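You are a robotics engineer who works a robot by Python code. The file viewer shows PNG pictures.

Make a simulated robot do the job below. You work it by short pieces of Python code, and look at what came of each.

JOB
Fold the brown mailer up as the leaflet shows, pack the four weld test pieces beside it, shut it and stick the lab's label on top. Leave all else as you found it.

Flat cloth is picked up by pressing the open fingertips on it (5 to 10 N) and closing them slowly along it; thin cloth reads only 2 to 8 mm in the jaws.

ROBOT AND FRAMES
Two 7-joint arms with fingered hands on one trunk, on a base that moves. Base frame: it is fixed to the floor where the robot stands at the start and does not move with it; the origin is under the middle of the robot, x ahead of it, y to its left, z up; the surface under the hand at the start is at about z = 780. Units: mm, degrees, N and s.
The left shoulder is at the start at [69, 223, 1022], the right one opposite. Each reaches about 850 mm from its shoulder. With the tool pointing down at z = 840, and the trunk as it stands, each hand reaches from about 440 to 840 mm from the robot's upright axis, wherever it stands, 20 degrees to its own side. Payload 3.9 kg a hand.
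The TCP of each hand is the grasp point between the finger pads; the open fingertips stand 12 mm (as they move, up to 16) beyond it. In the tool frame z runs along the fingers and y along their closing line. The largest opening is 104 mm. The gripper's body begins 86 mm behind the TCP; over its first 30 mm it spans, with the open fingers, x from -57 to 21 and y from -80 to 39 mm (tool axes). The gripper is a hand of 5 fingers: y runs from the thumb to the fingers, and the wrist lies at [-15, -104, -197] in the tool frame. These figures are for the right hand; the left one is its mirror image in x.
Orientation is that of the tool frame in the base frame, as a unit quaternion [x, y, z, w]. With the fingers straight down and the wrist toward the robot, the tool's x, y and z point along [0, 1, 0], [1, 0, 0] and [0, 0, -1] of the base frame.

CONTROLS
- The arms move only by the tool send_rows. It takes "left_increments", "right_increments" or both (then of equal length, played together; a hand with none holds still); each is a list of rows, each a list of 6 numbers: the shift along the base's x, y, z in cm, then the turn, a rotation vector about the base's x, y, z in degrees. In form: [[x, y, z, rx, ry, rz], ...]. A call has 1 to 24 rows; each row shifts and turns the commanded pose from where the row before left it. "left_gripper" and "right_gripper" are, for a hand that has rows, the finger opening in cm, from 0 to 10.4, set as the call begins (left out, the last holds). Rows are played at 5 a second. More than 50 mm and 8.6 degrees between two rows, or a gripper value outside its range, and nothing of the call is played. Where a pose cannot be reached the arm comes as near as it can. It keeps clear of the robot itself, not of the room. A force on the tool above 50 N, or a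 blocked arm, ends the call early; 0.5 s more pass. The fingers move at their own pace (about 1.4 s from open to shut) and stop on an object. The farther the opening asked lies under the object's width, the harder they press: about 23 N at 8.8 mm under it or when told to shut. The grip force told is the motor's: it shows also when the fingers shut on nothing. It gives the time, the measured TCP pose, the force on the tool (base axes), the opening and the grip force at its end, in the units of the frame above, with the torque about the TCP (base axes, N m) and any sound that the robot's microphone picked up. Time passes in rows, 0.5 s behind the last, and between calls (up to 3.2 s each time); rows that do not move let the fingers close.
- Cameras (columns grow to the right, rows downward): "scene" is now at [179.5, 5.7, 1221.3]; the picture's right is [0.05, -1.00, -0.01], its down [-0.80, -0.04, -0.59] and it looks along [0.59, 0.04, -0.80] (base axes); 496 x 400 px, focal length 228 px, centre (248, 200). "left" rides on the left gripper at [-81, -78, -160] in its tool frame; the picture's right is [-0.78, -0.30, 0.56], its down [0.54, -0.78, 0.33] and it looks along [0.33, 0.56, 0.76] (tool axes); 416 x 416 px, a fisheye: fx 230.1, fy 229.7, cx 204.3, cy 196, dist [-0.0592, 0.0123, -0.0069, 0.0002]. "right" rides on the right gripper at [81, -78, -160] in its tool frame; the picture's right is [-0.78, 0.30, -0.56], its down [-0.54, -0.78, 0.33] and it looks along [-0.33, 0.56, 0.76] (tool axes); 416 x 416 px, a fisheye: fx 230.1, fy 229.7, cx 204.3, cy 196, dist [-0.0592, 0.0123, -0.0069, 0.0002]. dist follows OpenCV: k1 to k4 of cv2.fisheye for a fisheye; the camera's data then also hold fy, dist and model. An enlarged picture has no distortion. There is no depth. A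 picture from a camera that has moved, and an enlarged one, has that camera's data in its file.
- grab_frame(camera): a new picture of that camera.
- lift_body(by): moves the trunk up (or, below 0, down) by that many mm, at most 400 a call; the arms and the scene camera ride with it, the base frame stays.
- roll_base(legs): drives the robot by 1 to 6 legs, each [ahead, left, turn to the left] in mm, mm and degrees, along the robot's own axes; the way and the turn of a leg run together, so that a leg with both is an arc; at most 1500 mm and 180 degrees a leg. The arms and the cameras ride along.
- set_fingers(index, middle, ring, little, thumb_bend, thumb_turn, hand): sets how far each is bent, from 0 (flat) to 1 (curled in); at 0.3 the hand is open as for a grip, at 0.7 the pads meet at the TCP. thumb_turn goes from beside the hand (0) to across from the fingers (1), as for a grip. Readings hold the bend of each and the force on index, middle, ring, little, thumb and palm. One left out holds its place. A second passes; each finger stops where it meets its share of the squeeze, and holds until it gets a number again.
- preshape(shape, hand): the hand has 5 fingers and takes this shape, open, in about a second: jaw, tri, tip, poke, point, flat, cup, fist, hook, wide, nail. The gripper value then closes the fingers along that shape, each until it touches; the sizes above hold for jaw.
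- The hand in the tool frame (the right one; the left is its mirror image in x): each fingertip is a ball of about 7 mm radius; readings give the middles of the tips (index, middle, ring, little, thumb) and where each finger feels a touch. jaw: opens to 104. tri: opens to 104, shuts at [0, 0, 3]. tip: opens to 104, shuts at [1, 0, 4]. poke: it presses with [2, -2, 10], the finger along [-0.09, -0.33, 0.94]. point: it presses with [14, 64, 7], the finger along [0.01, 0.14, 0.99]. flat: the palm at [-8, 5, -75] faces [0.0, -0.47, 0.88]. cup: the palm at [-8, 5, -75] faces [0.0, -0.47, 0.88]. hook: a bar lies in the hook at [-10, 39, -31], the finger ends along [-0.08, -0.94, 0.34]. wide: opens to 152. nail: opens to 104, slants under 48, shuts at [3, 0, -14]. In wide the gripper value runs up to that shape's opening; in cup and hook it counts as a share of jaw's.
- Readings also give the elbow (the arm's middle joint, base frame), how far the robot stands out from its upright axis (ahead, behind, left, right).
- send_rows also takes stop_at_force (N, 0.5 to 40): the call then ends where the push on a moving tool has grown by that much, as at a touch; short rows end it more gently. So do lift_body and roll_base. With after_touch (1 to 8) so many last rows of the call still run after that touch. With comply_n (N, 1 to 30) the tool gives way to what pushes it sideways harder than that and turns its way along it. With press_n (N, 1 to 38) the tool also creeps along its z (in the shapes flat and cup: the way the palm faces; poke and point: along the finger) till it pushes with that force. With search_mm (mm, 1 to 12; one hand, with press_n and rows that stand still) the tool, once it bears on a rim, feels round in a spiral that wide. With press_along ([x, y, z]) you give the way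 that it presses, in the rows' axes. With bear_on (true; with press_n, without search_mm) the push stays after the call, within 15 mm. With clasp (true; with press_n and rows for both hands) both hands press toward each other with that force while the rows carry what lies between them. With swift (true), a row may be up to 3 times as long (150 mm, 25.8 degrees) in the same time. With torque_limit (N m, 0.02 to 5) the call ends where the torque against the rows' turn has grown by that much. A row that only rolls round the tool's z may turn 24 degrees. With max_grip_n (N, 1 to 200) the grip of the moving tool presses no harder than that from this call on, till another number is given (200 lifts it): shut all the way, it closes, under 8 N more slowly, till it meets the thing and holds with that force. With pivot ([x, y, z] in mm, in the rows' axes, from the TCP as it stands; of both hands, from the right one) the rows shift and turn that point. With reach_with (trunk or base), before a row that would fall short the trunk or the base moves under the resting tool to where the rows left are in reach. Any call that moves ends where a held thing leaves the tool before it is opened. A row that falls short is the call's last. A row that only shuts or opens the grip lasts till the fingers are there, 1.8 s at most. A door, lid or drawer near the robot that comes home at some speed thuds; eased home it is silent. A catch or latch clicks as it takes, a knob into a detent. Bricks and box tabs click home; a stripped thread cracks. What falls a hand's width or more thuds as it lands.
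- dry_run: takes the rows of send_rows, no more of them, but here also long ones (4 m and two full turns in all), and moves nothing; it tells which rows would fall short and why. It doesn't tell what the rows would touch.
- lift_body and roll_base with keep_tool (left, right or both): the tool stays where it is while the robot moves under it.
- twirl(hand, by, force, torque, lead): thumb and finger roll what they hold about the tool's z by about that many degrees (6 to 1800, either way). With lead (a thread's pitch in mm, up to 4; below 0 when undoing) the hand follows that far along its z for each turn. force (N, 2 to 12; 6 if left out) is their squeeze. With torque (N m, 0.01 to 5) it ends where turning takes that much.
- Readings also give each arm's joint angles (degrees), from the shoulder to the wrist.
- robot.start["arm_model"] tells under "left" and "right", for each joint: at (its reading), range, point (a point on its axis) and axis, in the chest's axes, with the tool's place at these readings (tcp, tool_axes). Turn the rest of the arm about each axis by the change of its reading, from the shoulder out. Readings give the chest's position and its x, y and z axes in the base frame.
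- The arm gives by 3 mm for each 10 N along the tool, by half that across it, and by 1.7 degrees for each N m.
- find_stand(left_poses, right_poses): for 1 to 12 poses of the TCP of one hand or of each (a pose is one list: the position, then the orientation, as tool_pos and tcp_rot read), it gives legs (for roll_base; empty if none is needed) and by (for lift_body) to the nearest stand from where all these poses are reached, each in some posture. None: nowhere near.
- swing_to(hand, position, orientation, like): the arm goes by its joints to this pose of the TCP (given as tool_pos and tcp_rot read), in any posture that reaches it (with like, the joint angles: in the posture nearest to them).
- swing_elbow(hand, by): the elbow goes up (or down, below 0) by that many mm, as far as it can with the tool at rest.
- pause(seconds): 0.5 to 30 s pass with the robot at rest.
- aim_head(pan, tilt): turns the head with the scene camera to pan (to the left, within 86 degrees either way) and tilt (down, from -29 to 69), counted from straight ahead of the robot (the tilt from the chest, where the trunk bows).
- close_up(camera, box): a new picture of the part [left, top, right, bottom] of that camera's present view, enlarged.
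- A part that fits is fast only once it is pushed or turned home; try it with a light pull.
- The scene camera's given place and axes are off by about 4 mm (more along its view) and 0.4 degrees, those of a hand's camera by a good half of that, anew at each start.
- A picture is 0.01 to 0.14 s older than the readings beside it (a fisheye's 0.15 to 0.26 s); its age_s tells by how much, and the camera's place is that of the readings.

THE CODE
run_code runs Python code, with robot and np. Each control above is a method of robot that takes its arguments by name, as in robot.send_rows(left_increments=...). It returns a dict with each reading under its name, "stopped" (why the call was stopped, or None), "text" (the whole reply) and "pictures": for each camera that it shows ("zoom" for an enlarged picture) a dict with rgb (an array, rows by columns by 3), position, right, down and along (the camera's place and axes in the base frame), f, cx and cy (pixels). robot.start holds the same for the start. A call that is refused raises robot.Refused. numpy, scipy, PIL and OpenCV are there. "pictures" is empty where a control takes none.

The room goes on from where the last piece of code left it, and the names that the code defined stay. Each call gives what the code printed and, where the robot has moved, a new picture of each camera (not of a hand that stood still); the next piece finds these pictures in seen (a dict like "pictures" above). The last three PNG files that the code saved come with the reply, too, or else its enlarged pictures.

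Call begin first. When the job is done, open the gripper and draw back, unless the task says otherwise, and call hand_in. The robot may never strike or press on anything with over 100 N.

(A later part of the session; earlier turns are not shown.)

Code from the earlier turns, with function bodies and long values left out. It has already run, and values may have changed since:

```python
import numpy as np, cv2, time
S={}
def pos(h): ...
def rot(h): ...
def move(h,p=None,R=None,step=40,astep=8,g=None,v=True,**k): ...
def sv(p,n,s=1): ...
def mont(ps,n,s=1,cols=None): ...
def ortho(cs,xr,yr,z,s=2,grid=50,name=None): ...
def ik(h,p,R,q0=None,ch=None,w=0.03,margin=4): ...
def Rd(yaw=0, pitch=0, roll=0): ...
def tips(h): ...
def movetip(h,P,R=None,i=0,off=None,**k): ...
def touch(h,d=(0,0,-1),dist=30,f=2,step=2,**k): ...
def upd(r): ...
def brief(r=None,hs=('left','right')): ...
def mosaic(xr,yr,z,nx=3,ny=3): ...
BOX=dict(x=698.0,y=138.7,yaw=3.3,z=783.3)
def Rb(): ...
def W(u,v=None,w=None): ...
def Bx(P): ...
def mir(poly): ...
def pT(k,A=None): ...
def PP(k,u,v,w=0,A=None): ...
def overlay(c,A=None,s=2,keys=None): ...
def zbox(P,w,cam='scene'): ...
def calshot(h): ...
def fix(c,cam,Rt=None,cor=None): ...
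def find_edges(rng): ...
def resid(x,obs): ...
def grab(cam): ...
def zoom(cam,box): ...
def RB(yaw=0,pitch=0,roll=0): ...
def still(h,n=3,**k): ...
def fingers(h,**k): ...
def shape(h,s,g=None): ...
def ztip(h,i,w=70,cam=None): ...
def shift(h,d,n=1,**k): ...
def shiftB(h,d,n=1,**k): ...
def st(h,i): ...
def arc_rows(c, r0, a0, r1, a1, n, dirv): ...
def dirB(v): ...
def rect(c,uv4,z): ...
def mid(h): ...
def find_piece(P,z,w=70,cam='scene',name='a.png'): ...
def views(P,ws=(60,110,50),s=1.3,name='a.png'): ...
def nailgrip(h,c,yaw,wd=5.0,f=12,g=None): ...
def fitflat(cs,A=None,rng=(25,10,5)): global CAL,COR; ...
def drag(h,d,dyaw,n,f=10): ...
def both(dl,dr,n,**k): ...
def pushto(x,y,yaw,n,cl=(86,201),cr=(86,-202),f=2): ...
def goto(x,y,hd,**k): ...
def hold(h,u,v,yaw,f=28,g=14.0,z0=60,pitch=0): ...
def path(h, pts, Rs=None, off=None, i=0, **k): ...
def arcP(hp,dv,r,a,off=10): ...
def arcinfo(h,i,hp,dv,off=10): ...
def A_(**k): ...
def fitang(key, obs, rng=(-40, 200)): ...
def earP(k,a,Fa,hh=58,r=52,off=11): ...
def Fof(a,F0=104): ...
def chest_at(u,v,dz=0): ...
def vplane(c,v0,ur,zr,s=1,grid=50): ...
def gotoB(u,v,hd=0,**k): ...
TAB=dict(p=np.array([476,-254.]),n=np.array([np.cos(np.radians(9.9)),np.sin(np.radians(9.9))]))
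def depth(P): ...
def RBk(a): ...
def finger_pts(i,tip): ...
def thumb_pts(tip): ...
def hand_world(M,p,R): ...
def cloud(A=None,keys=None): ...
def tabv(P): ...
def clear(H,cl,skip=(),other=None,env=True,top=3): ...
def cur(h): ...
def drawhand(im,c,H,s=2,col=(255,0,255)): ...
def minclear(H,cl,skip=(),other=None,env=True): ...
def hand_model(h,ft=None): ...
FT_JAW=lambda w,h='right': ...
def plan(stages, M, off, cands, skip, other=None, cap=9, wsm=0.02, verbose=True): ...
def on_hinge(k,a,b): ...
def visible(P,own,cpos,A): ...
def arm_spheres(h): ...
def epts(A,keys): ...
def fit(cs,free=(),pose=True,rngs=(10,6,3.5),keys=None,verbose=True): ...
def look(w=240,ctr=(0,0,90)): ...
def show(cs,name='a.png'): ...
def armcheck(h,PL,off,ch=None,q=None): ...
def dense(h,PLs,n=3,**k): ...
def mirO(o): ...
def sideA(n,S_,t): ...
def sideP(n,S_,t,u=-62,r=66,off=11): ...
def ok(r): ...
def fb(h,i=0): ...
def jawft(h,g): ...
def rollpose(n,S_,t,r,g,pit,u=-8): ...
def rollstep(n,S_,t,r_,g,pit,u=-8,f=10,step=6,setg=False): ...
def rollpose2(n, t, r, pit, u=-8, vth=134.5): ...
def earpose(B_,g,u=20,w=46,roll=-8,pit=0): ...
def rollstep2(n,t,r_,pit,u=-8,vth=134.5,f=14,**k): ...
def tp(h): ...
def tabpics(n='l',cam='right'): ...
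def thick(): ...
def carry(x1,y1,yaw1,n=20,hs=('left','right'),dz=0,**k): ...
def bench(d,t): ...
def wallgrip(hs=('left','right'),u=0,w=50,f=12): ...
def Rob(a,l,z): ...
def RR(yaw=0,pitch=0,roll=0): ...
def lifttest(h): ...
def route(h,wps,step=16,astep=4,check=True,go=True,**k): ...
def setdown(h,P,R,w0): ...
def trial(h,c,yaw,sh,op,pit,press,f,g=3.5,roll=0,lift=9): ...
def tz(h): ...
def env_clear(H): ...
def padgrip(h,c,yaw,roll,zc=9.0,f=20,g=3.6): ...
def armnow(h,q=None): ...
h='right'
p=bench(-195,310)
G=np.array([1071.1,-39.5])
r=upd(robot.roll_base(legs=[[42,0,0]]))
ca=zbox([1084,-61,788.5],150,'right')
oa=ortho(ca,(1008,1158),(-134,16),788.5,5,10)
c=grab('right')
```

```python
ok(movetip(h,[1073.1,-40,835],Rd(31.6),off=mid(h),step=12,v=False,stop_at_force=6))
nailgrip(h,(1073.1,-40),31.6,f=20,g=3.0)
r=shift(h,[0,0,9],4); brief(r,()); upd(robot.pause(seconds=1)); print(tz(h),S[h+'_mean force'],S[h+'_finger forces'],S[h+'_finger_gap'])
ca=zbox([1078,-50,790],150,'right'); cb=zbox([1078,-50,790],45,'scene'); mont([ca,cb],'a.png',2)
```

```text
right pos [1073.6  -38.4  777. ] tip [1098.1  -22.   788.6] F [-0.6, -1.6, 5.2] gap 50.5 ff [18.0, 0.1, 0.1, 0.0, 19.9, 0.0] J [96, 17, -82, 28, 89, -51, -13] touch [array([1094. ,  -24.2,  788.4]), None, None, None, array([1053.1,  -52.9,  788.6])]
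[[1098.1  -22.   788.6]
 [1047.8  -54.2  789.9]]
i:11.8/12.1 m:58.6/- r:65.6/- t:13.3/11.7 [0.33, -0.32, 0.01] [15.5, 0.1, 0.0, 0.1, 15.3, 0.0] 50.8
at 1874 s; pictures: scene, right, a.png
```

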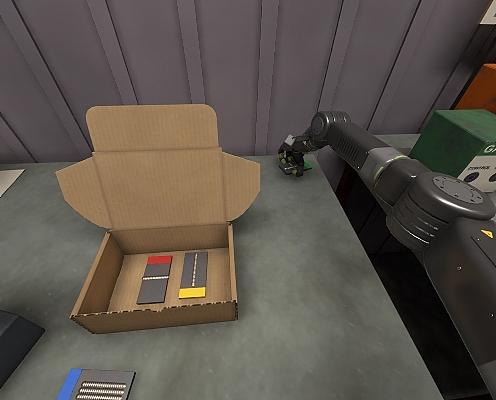

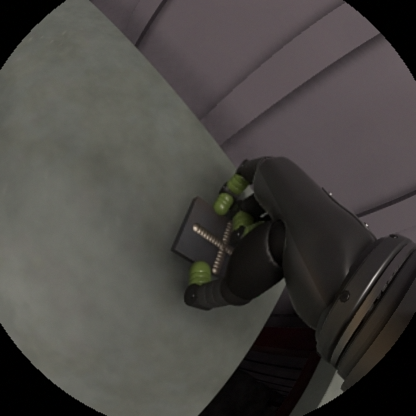

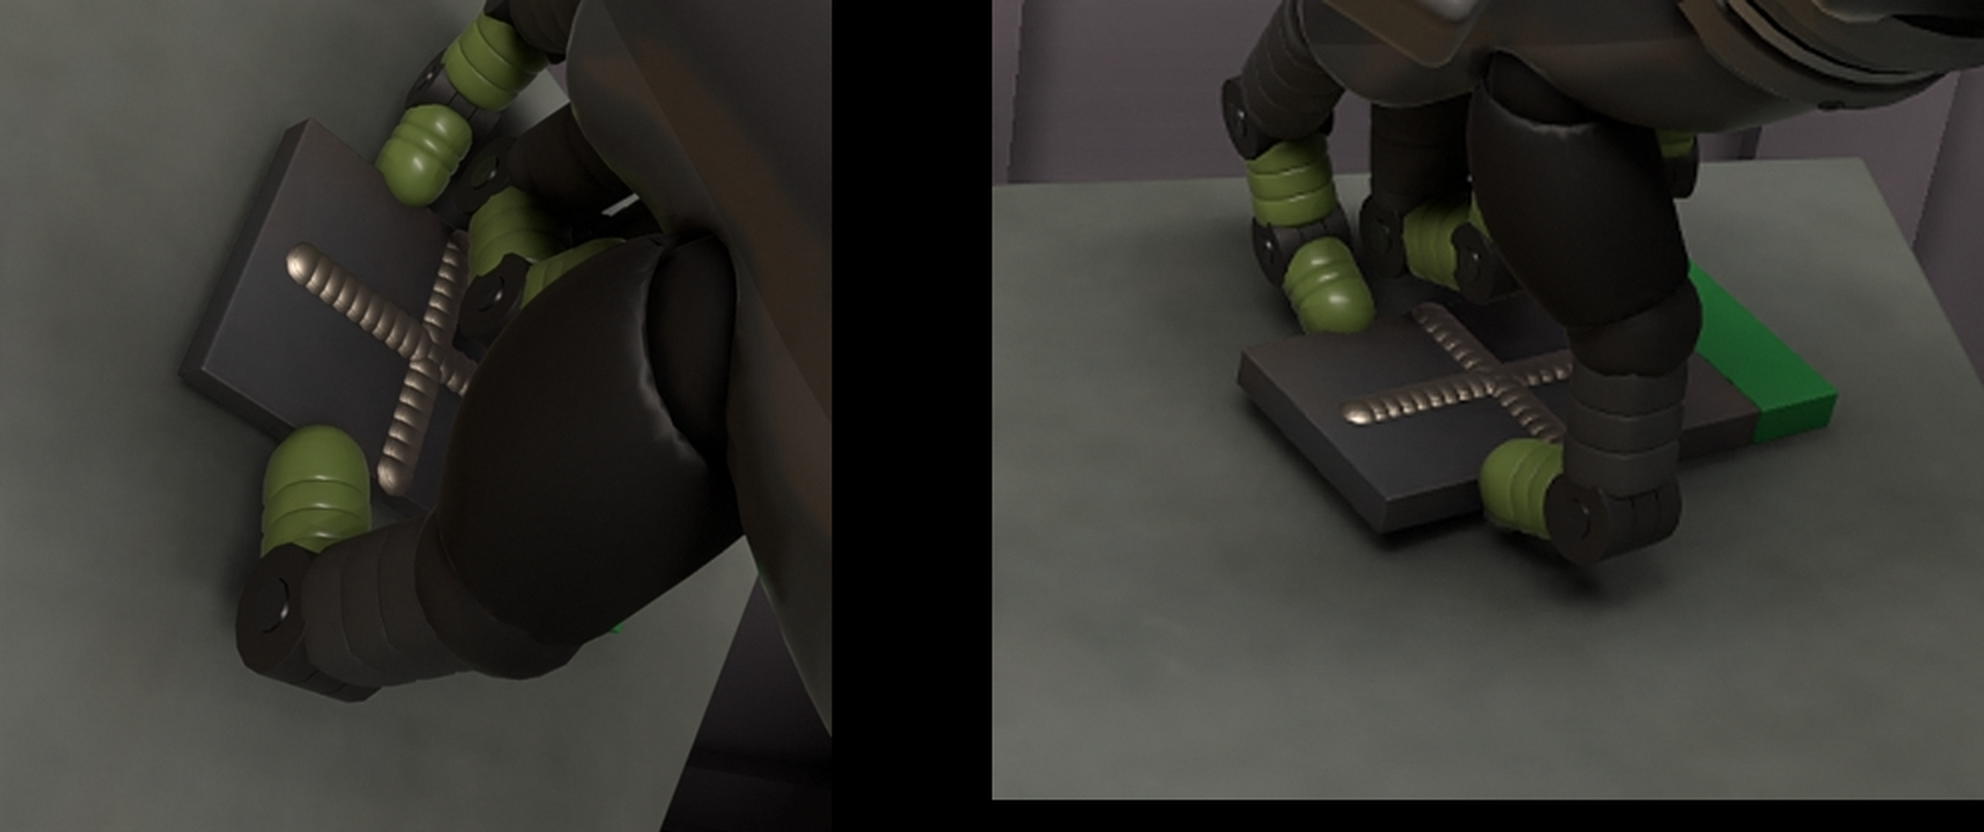

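```python
z=(pos(h)+rot(h).apply(mid(h)))[2]+1.5
wp=[(np.r_[bench(570,130),z],Rd(31.6)),(np.r_[bench(430,135),z],Rd(31.6)),(np.r_[bench(300,140),z],Rd(31.6))]
route(h,wp,step=12,astep=3,stop_at_force=6); print(tz(h)); armnow(h)
ca=zbox(tips(h)[0],170,'right'); sv(ca,'a.png',2)
```

```text
[1015.  -28.  795.] [('i3-table', 5.4), ('i3-table', 5.9), ('i3-table', 6.5)] [ 96.  30. -86.  60.  78. -52.  11.] 0.0
[876. -47. 795.] [('i3-table', 6.5), ('i3-table', 6.5), ('i3-table', 6.5)] [ 93.  50. -86. 103.  63. -58.  38.] 0.0
[747. -65. 795.] [('i3-table', 6.5), ('i3-table', 6.5), ('i3-table', 6.5)] [ 90.  62. -86. 132.  53. -65.  54.] 0.0
[15.3, 0.1, 0.0, 0.0, 14.6, 0.1] 50.9 [-0.3, -0.3, -2.2]
i:12.6/13.3 m:59.0/- r:65.9/- t:13.3/10.2
right [ 96.  63. -92. 132.  52. -63.  56.] [ 591. -427. 1000.] {'table': 154, 'neigh': 69, 'disp': 518}
at 1889 s; pictures: scene, right, a.png
```

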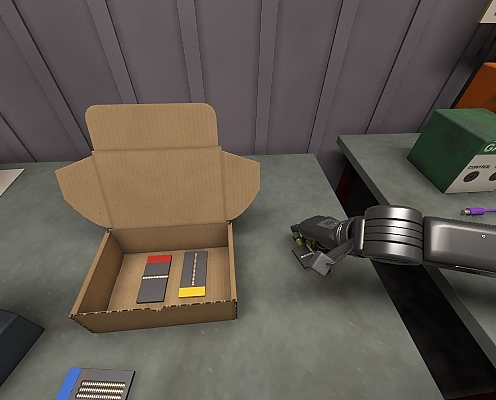

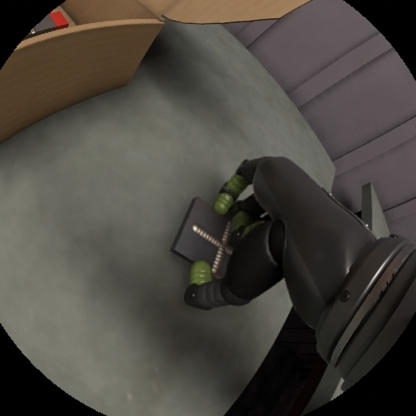

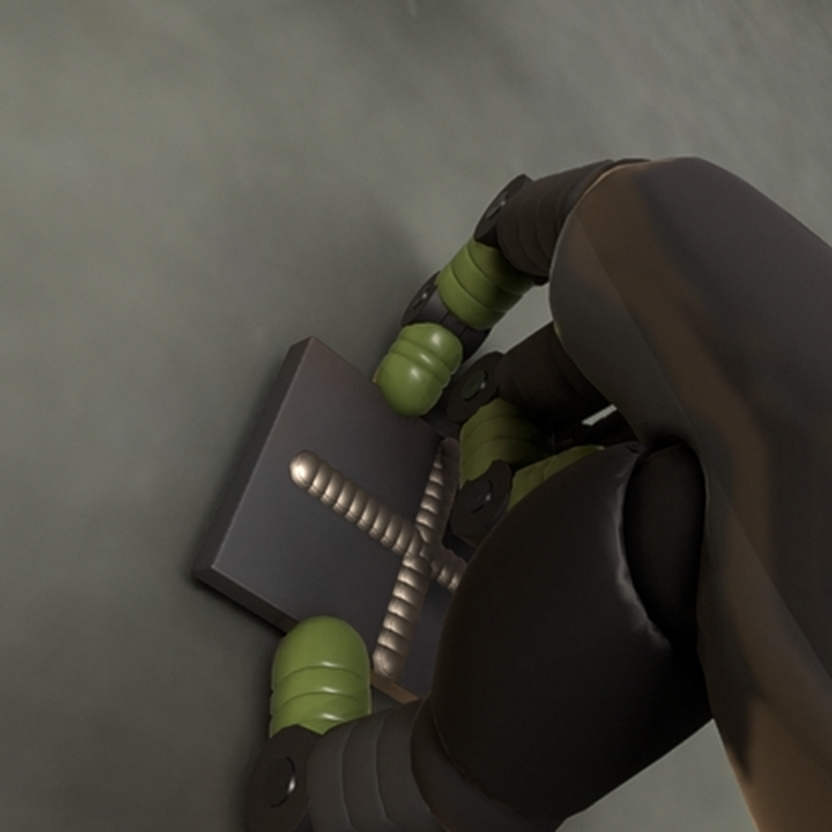

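```python
def dt(P): 
    q=np.array(P[:2])-TAB['p']; return np.round([q@TAB['n'], q@np.array([-TAB['n'][1],TAB['n'][0]])],1)
r=upd(robot.roll_base(legs=[[-195,0,0]],stop_at_force=7)); brief(r,()); print(S['robot x, y, heading'],dt(pos(h)),tz(h),S[h+'_finger forces'])
route(h,[(np.r_[bench(88,190),z],Rd(15))],step=12,astep=3,stop_at_force=6)
upd(robot.aim_head(pan=0,tilt=45))
cb=zbox([485,277,788.5],60,'scene'); ob=ortho(cb,(410,560),(202,352),788.5,5,10,'a.png')
```

```text
[76.0, -9.7, 10.5] [106.3 138.8] i:12.5/13.4 m:58.9/- r:65.8/- t:13.2/10.3 [15.5, 0.1, 0.1, 0.0, 14.5, 0.0]
[530. -52. 795.] [('t3-table', 5.6), ('t3-table', 6.1), ('i3-table', 6.5)] [ 94.  47. -91. 135.  45. -85.  85.] 0.0
[13.5, 0.0, 0.0, 0.0, 14.6, 0.0] 51.1 [-0.1, -0.2, -3.3]
at 1897 s; pictures: scene, right, left, a.png
```

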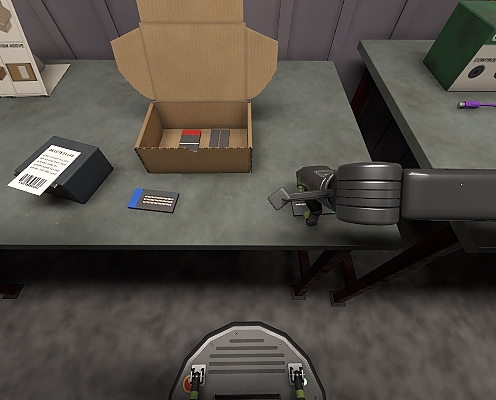

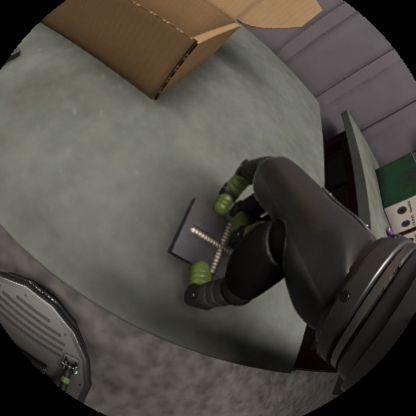

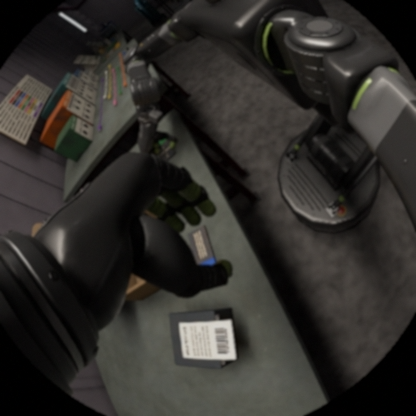

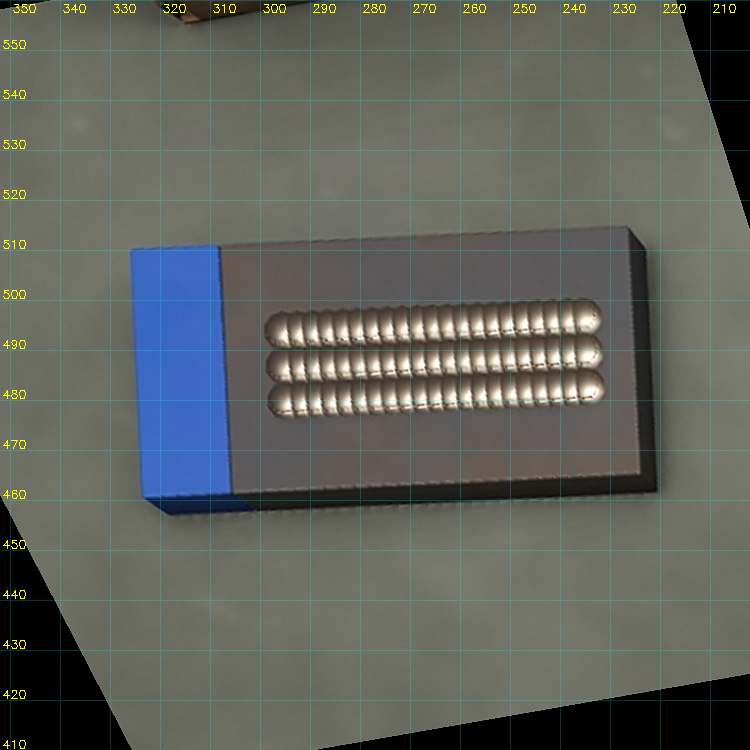

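```python
r=upd(robot.roll_base(legs=[[0,190,0]],stop_at_force=7)); brief(r,()); print(S['robot x, y, heading'],dt(pos(h)),tz(h),S[h+'_finger forces'])
r=upd(robot.roll_base(legs=[[0,90,0]],keep_tool='right')); brief(r,()); print(S['robot x, y, heading'],dt(pos(h)),tz(h),S[h+'_finger forces'])
route(h,[([491.8,182,z],Rd(2.6)),([489.8,230,z+7],Rd(2.6))],go=False)
```

```text
[43.3, 178.8, 10.6] [ 87.5 381.9] i:15.3/13.3 m:62.1/- r:69.1/- t:16.0/7.7 [13.7, 0.0, 0.0, 0.1, 14.7, 0.0]
[24.0, 265.5, 10.6] [ 87.5 378.8] i:16.1/14.1 m:62.9/- r:69.9/- t:16.8/8.5 [13.9, 0.0, 0.0, 0.0, 14.3, 0.0]
[492. 182. 795.] [('t3-table', 6.3), ('t3-table', 7.1), ('t3-table', 8.0)] [ 92.  52. -88. 136.  44. -92.  91.] 0.0
[490. 230. 802.] [('t3-table', 8.6), ('t3-table', 10.9), ('t3-table', 13.3)] [ 93.  41. -88. 132.  46. -97.  96.] 0.0
at 1904 s; pictures: scene, right, left
```

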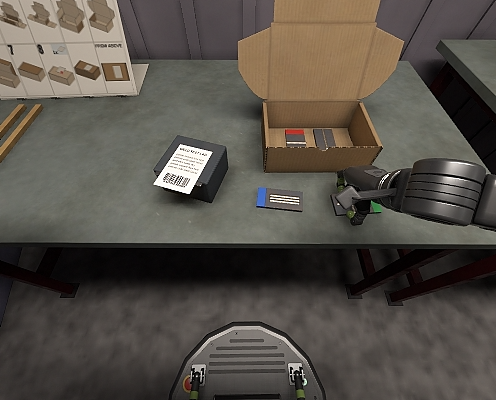

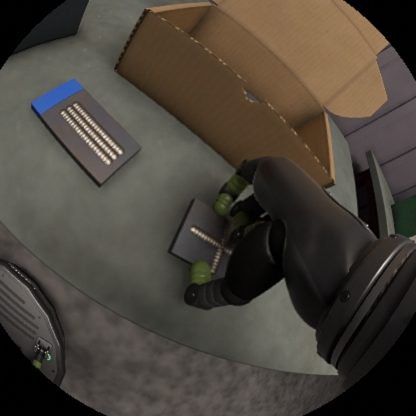

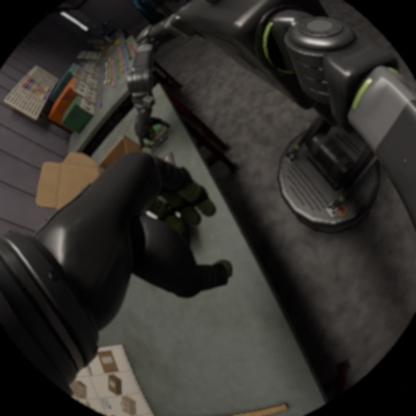

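```python
z=(pos(h)+rot(h).apply(mid(h)))[2]
route(h,[([491.8,184,z],Rd(2.6))],check=False,step=10,astep=2.5); print(tz(h))
r=shift(h,[0,0,7],4); upd(robot.pause(seconds=.5)); print(tz(h),S[h+'_mean force'],S[h+'_finger forces'])
ca=zbox([490,205,790],170,'right'); cb=zbox([490,205,790],60,'scene'); mont([ca,cb],'a.png',2)
```

```text
[13.9, 0.0, 0.0, 0.0, 14.4, 0.0] 51.6 [-0.1, 0.1, -2.4]
i:14.9/12.6 m:61.5/- r:68.4/- t:15.4/7.5
i:22.1/20.1 m:68.7/- r:75.5/- t:22.6/15.3 [0.28, 0.46, -2.25] [13.8, 0.1, 0.0, 0.1, 15.6, 0.0]
at 1907 s; pictures: scene, right, a.png
```

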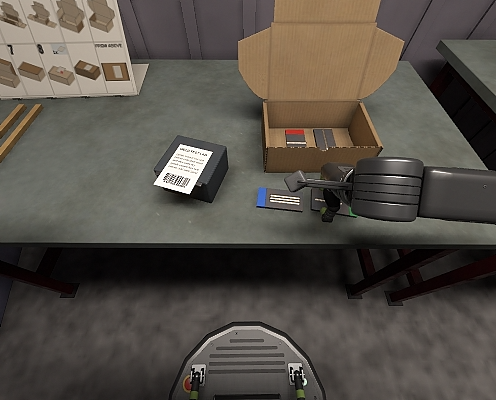

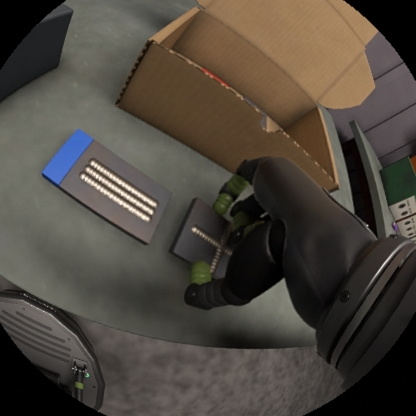

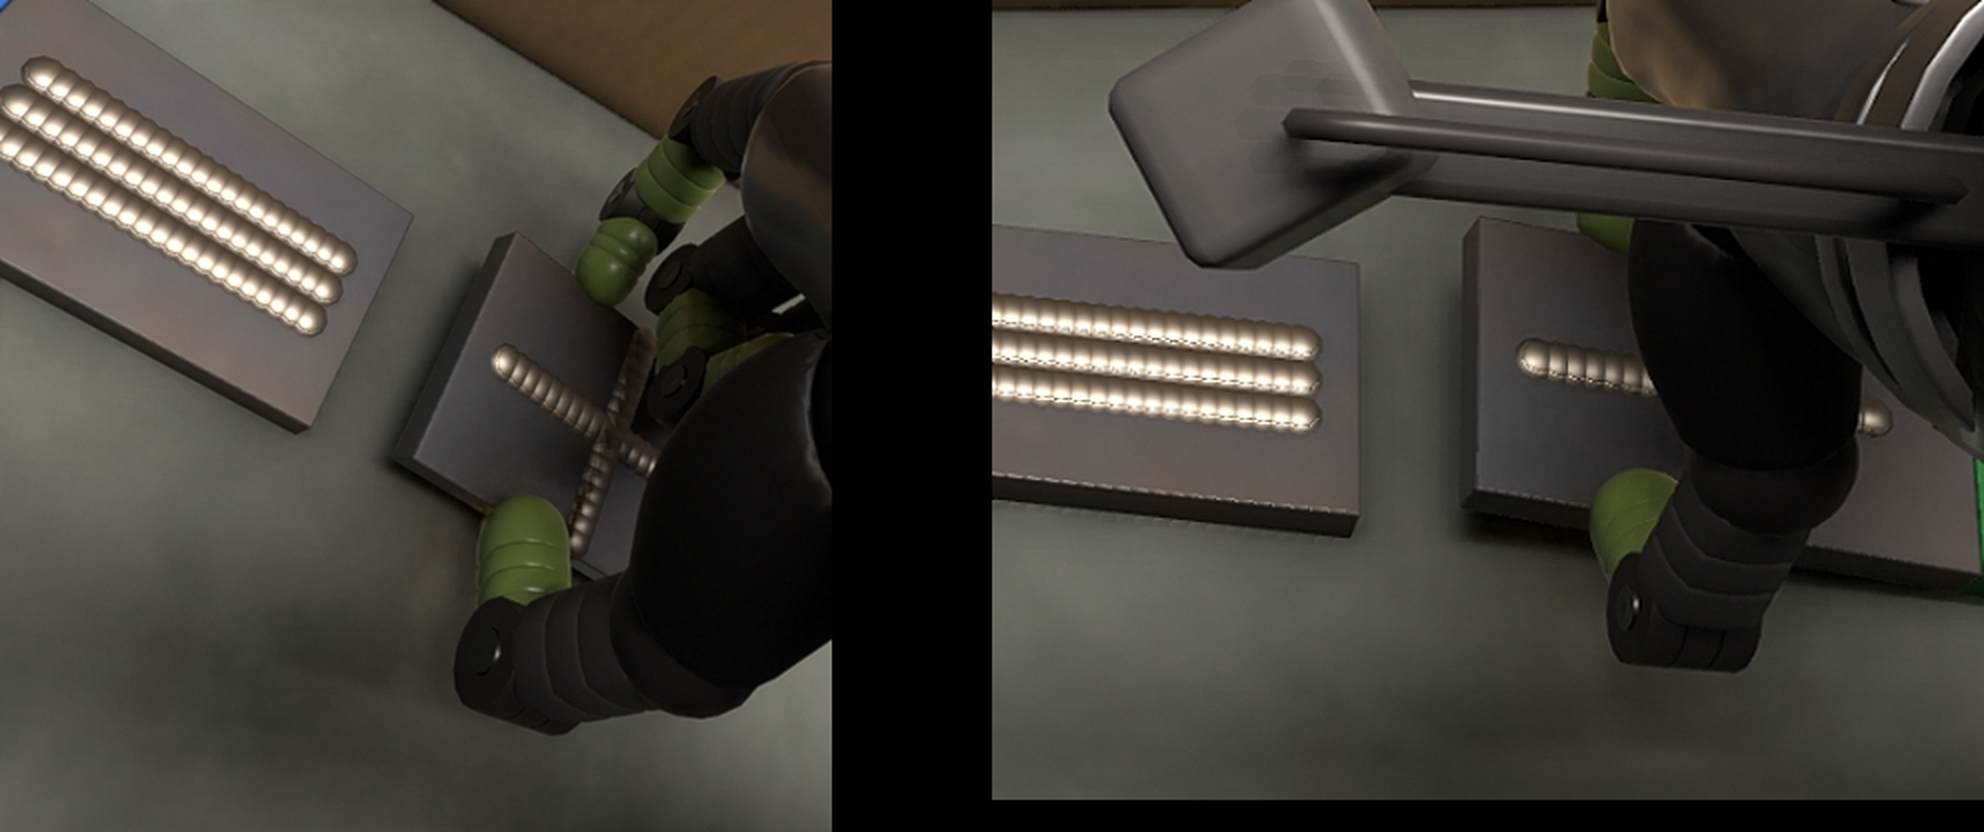

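```python
r=shift(h,[0,0,2.5],2); r=shift(h,[-2.2,47,0],8,stop_at_force=4); brief(r,()); print(tz(h),S[h+'_force'],S[h+'_finger forces'])
r=shift(h,[0,0,-3.5],3); print(tz(h),S[h+'_force'],S[h+'_finger forces'])
r=still(h,5,right_gripper=6.3,max_grip_n=200); brief(r,()); print(S[h+'_finger forces'])
r=shift(h,[0,0,24],6); r=shift(h,[-10,-15,70],4); brief(r,(h,))
shape(h,'tri',6.2)
ca=zbox([490,205,792],170,'right'); cb=zbox([490,215,792],80,'scene')
oa=ortho(ca,(415,565),(130,280),794,5,10); ob=ortho(cb,(415,565),(130,280),794,5,10); mont([oa,ob],'a.png'); mont([ca,cb],'b.png',2)
```

```text
i:24.4/22.5 m:71.0/- r:77.9/- t:24.9/16.3 [0.2, -1.1, -1.3] [13.8, 0.0, 0.0, 0.0, 14.8, 0.1]
i:21.3/20.0 m:67.9/- r:74.8/- t:21.8/13.9 [-0.5, 0.7, 0.9] [14.7, 0.0, 0.0, 0.0, 15.1, 0.0]
[0.0, 0.0, 0.1, 0.1, 0.0, 0.1]
right pos [480.  216.6 883. ] tip [517.8 220.  886.7] F [0.5, 0.1, 0.6] gap 63.2 ff [0.0, 0.0, 0.0, 0.0, 0.0, 0.0] J [103, 43, -77, 135, 63, -103, 92] touch None
at 1919 s; pictures: scene, right, a.png, b.png
```

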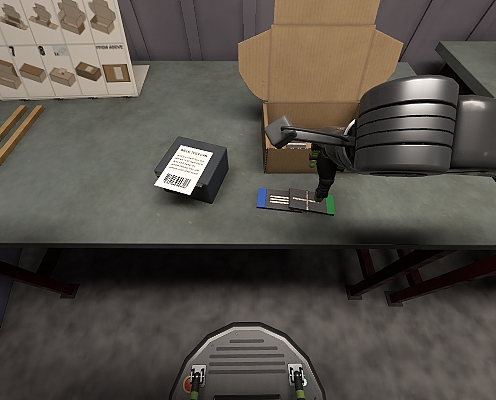

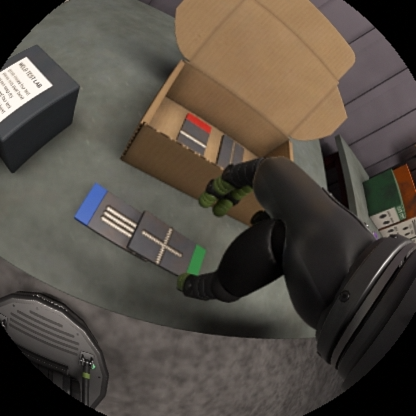

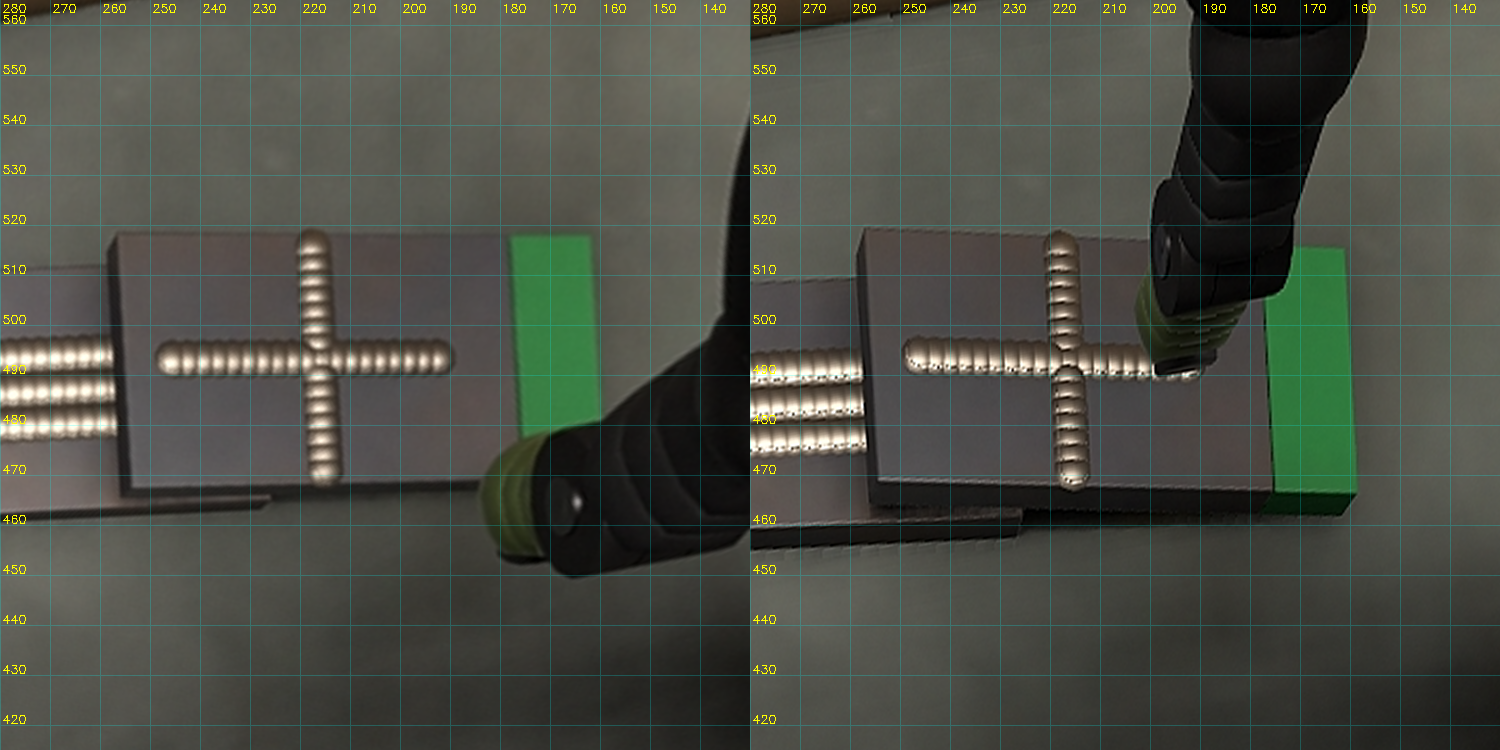

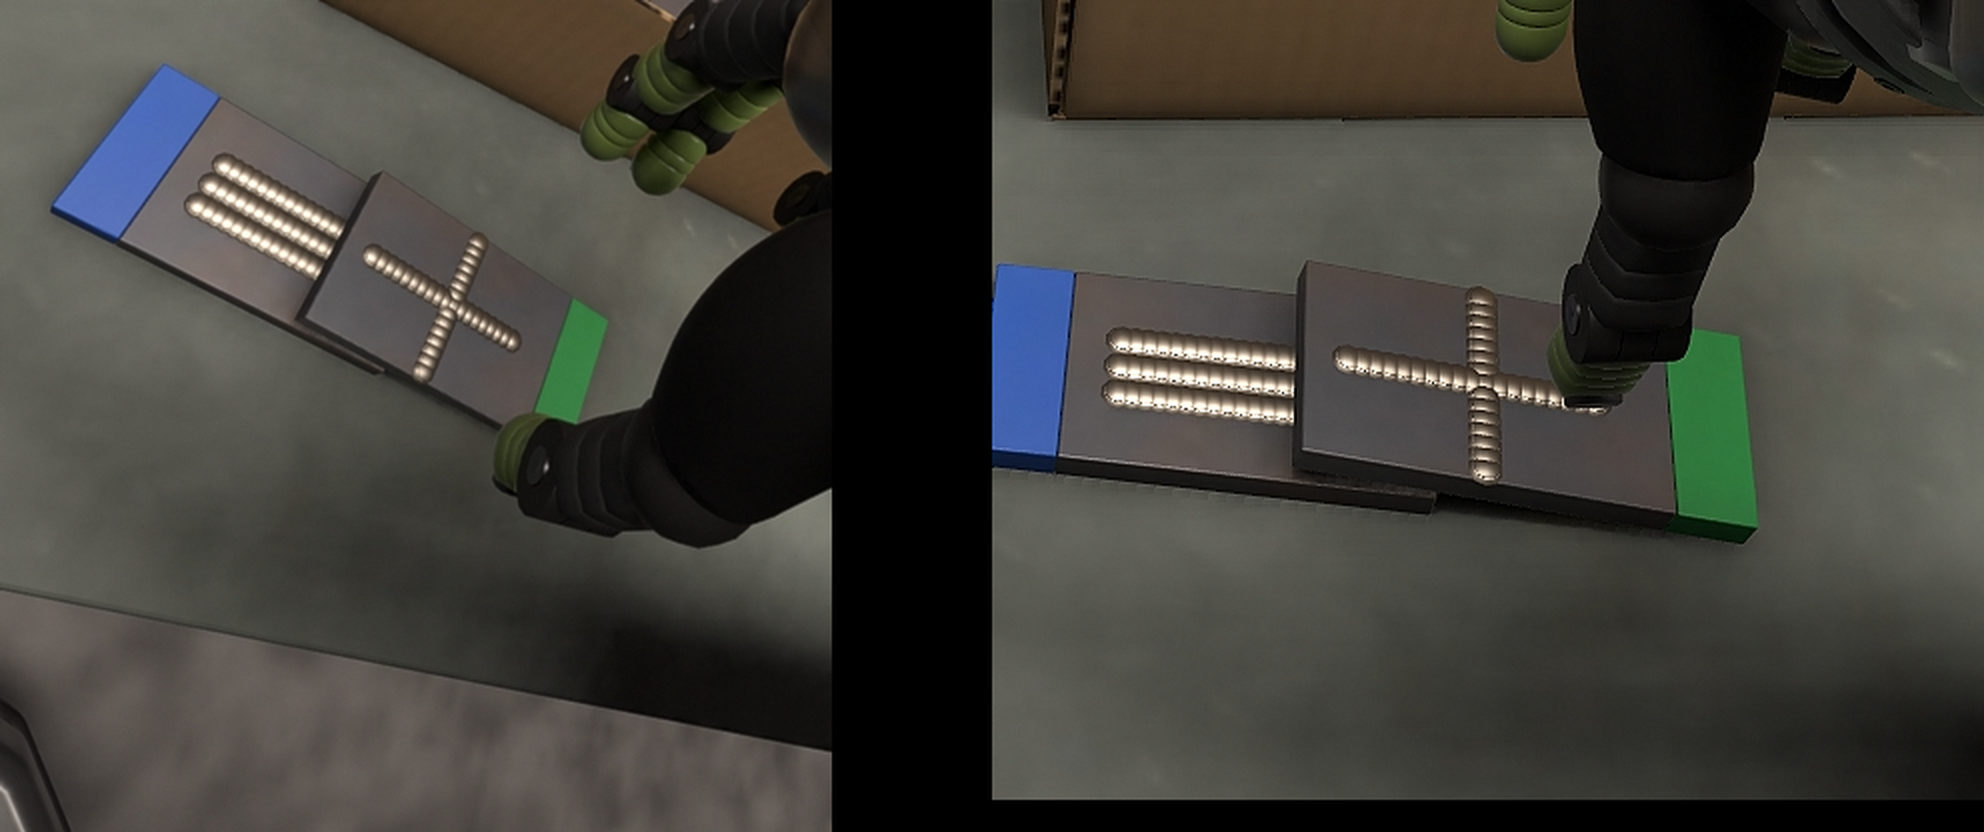

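```python
padgrip(h,(493,207),2.5,6.6,zc=8.6)
lifttest(h); print(tz(h))
cb2=zbox([493,207,795],60,'scene'); ca2=zbox([493,207,795],150,'right'); mont([ca2,cb2],'a.png',2)
```

```text
down i:10.6/- m:9.0/- r:63.9/- t:9.1/0.8 [-0.1, -0.1, 2.2]
shut i:9.7/9.8 m:9.6/9.0 r:75.3/- t:9.0/8.3 [0.4, -0.2, 0.7] [9.5, 9.9, 0.0, 0.0, 19.8, 0.0] 43.2
lift [0.0, -0.04, -3.39] [7.6, 8.1, 0.0, 0.0, 15.7, 0.0] 42.6 [-0.03, -0.02, 0.04]
shake [0.1, 0.18, -3.22] [7.7, 8.5, 0.0, 0.0, 16.4, 0.0] 42.6 [0.02, 0.01, 0.02]
i:16.6/17.3 m:14.7/15.0 r:82.3/- t:15.1/15.4
at 1931 s; pictures: scene, right, a.png
```

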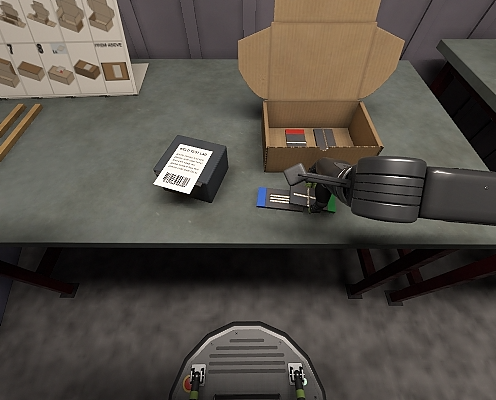

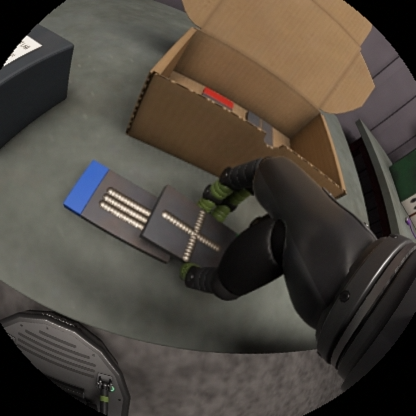

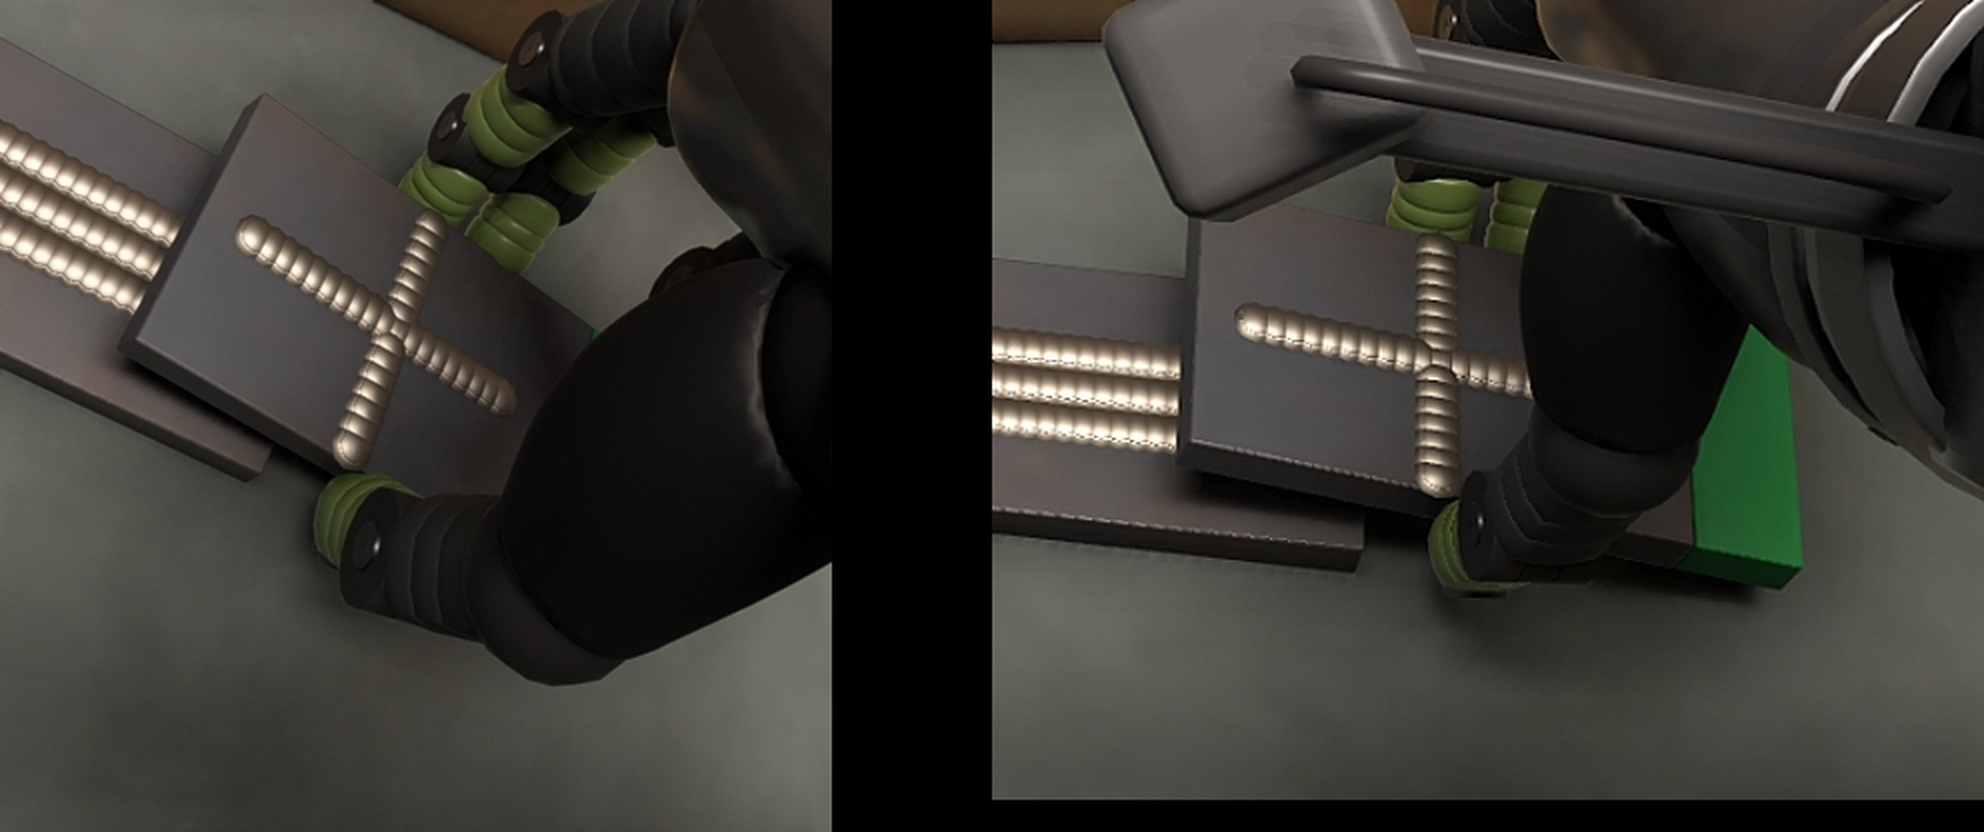

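```python
route(h,[([485,195,830],Rd(5,1.5,0)),([490,190,900],Rd(30,1.5,0))],step=14,check=False)
cs=look(170); fit(cs,['L','T','Wl','Wr'])
Rin=Rd(BOX['yaw']+90,1.5,0)
route(h,[(W(-120,-42,120),Rd(BOX['yaw']+60,1.5,0)),(W(-40,-42,120),Rin),(W(4,-42,110),Rin),(W(9,-42,30),Rin),(W(9,-42,13),Rin)],go=False)
c=zbox(W(0,0,0),130); o=ortho(c,(BOX['x']-100,BOX['x']+100),(BOX['y']-140,BOX['y']+140),791.3,4,10,'a.png')
```

```text
[8.0, 8.2, 0.1, 0.1, 16.2, 0.0] 42.8 [-0.9, -0.5, -3.5]
n 246 med 0.38 {'x': 663.7, 'y': 215.1, 'yaw': 10.5, 'z': 783.3} {'L': -19.8, 'T': -3.1, 'Wl': -3.9, 'Wr': 0.3}
[553. 152. 903.] [('t3-table', 111.5), ('t3-table', 112.9), ('t3-table', 114.5)] [ 92.  61. -62. 107. 101. -72. -15.] 0.0
[632. 167. 903.] [('t3-table', 114.5), ('t3-table', 114.5), ('t3-table', 114.5)] [ 95.  40. -61.  69. 110. -92. -58.] 0.0
[675. 174. 893.] [('t3-table', 104.5), ('t3-table', 107.9), ('t3-table', 111.2)] [ 98.  32. -63.  52. 108. -94. -67.] 0.0
[680. 175. 813.] [('l1-B', 15.0), ('l2-B', 16.1), ('l1-L', 24.4)] [ 90.  32. -64.  52. 106. -88. -72.] 0.0
[680. 175. 796.] [('t3-base', 4.7), ('m3-base', 6.3), ('t3-base', 10.5)] [ 89.  32. -64.  52. 106. -86. -73.] 0.0
at 1934 s; pictures: scene, right, a.png
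```

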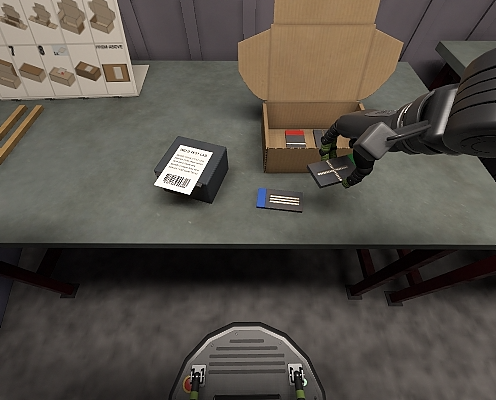

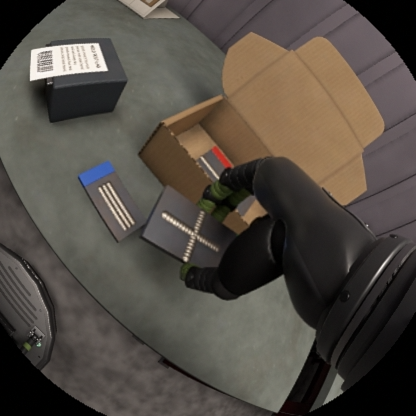

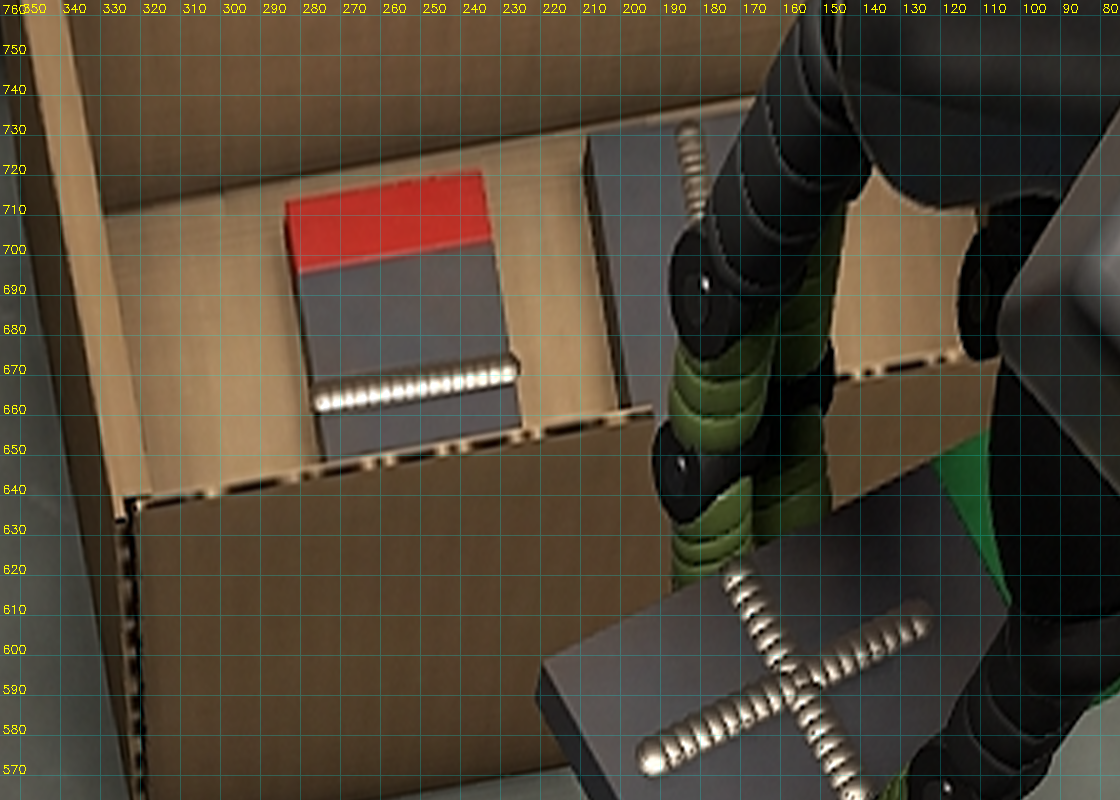

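```python
route(h,[(W(-120,-44,118),Rd(BOX['yaw']+60,1.5,0)),(W(-40,-45,115),Rin),(W(4,-45,108),Rin),(W(8,-45,50),Rin)],step=14,check=False)
r=ok(movetip(h,W(8.5,-45,22),Rin,off=mid(h),step=8,v=False,stop_at_force=3))
ca=zbox(W(10,-45,15),200,'right'); sv(ca,'a.png',2)
r=touch(h,dist=14,f=2.5,step=1); brief(r,()); print(Bx(tips(h)[[0,1,4]]).round(1),S[h+'_force'])
```

```text
| stopped in row 8 (right hand): the held thing left the tool; the commanded pose is now the measured one
left pos [ 265.   647.5 1050.5] tip [ 261.3  620.1 1046.6] F [-0.1, -0.1, 0.3] gap 39.7 ff [0.0, 0.0, 0.0, 0.0, 0.0, 0.0] J [106, 81, -47, 108, 142, -109, -42] touch None
right pos [639.2 164.5 903.8] tip [626.7 186.8 900.7] F [0.4, -0.3, -0.4] gap 34.8 ff [0.0, 0.0, 0.0, 0.0, 0.0, 0.0] J [99, 42, -67, 69, 114, -90, -59] touch None
Traceback (most recent call last):
  File "code228", line 2, in <module>
    route(h,[(W(-120,-44,118),Rd(BOX['yaw']+60,1.5,0)),(W(-40,-45,115),Rin),(W(4,-45,108),Rin),(W(8,-45,50),Rin)],step=14,check=False)
    ~~~~~^^^^^^^^^^^^^^^^^^^^^^^^^^^^^^^^^^^^^^^^^^^^^^^^^^^^^^^^^^^^^^^^^^^^^^^^^^^^^^^^^^^^^^^^^^^^^^^^^^^^^^^^^^^^^^^^^^^^^^^^^^^^^
  File "code173", line 11, in route
    r=ok(movetip(h,P,R,off=off,step=step,astep=astep,v=False,**k))
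  File "code94", line 5, in ok
    brief(r); raise RuntimeError(r.get('stopped') or bad[0])
              ^^^^^^^^^^^^^^^^^^^^^^^^^^^^^^^^^^^^^^^^^^^^^^
RuntimeError: stopped in row 8 (right hand): the held thing left the tool; the commanded pose is now the measured one
at 1939 s; pictures: scene, right
```

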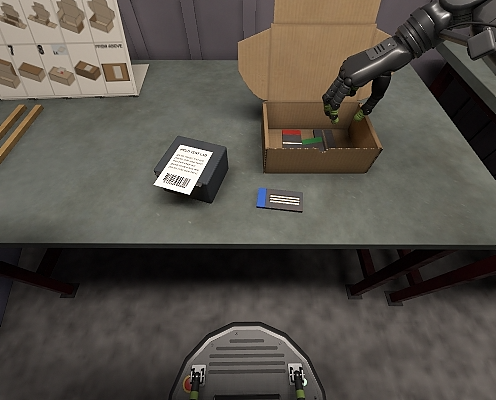

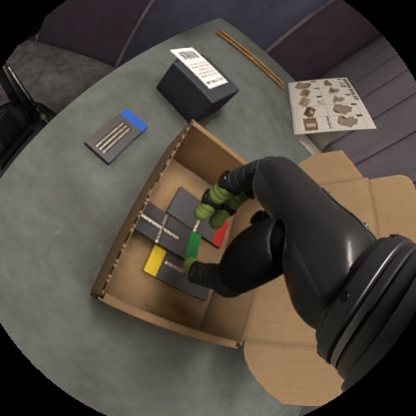

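```python
print([l for l in S.get('text','').split('\n') if 'heard' in l])
r=still(h,4,right_gripper=6.2,max_grip_n=200)
ca=zbox(W(-10,0,5),220,'right'); 
ok(movetip(h,W(-20,-110,130),Rin,off=mid(h),step=20,v=False))
ca2=zbox(W(-10,0,5),200,'right')
cs=look(170); fit(cs,['L','T','Wl','Wr'])
mont([ca,ca2],'a.png',2.3); sv(cs[0],'b.png',2)
```

```text
[]
n 286 med 0.46 {'x': 660.4, 'y': 213.9, 'yaw': 10.4, 'z': 783.3} {'L': -20.5, 'T': -1.0, 'Wl': -1.8, 'Wr': 1.5}
at 1942 s; pictures: scene, right, a.png, b.png
```

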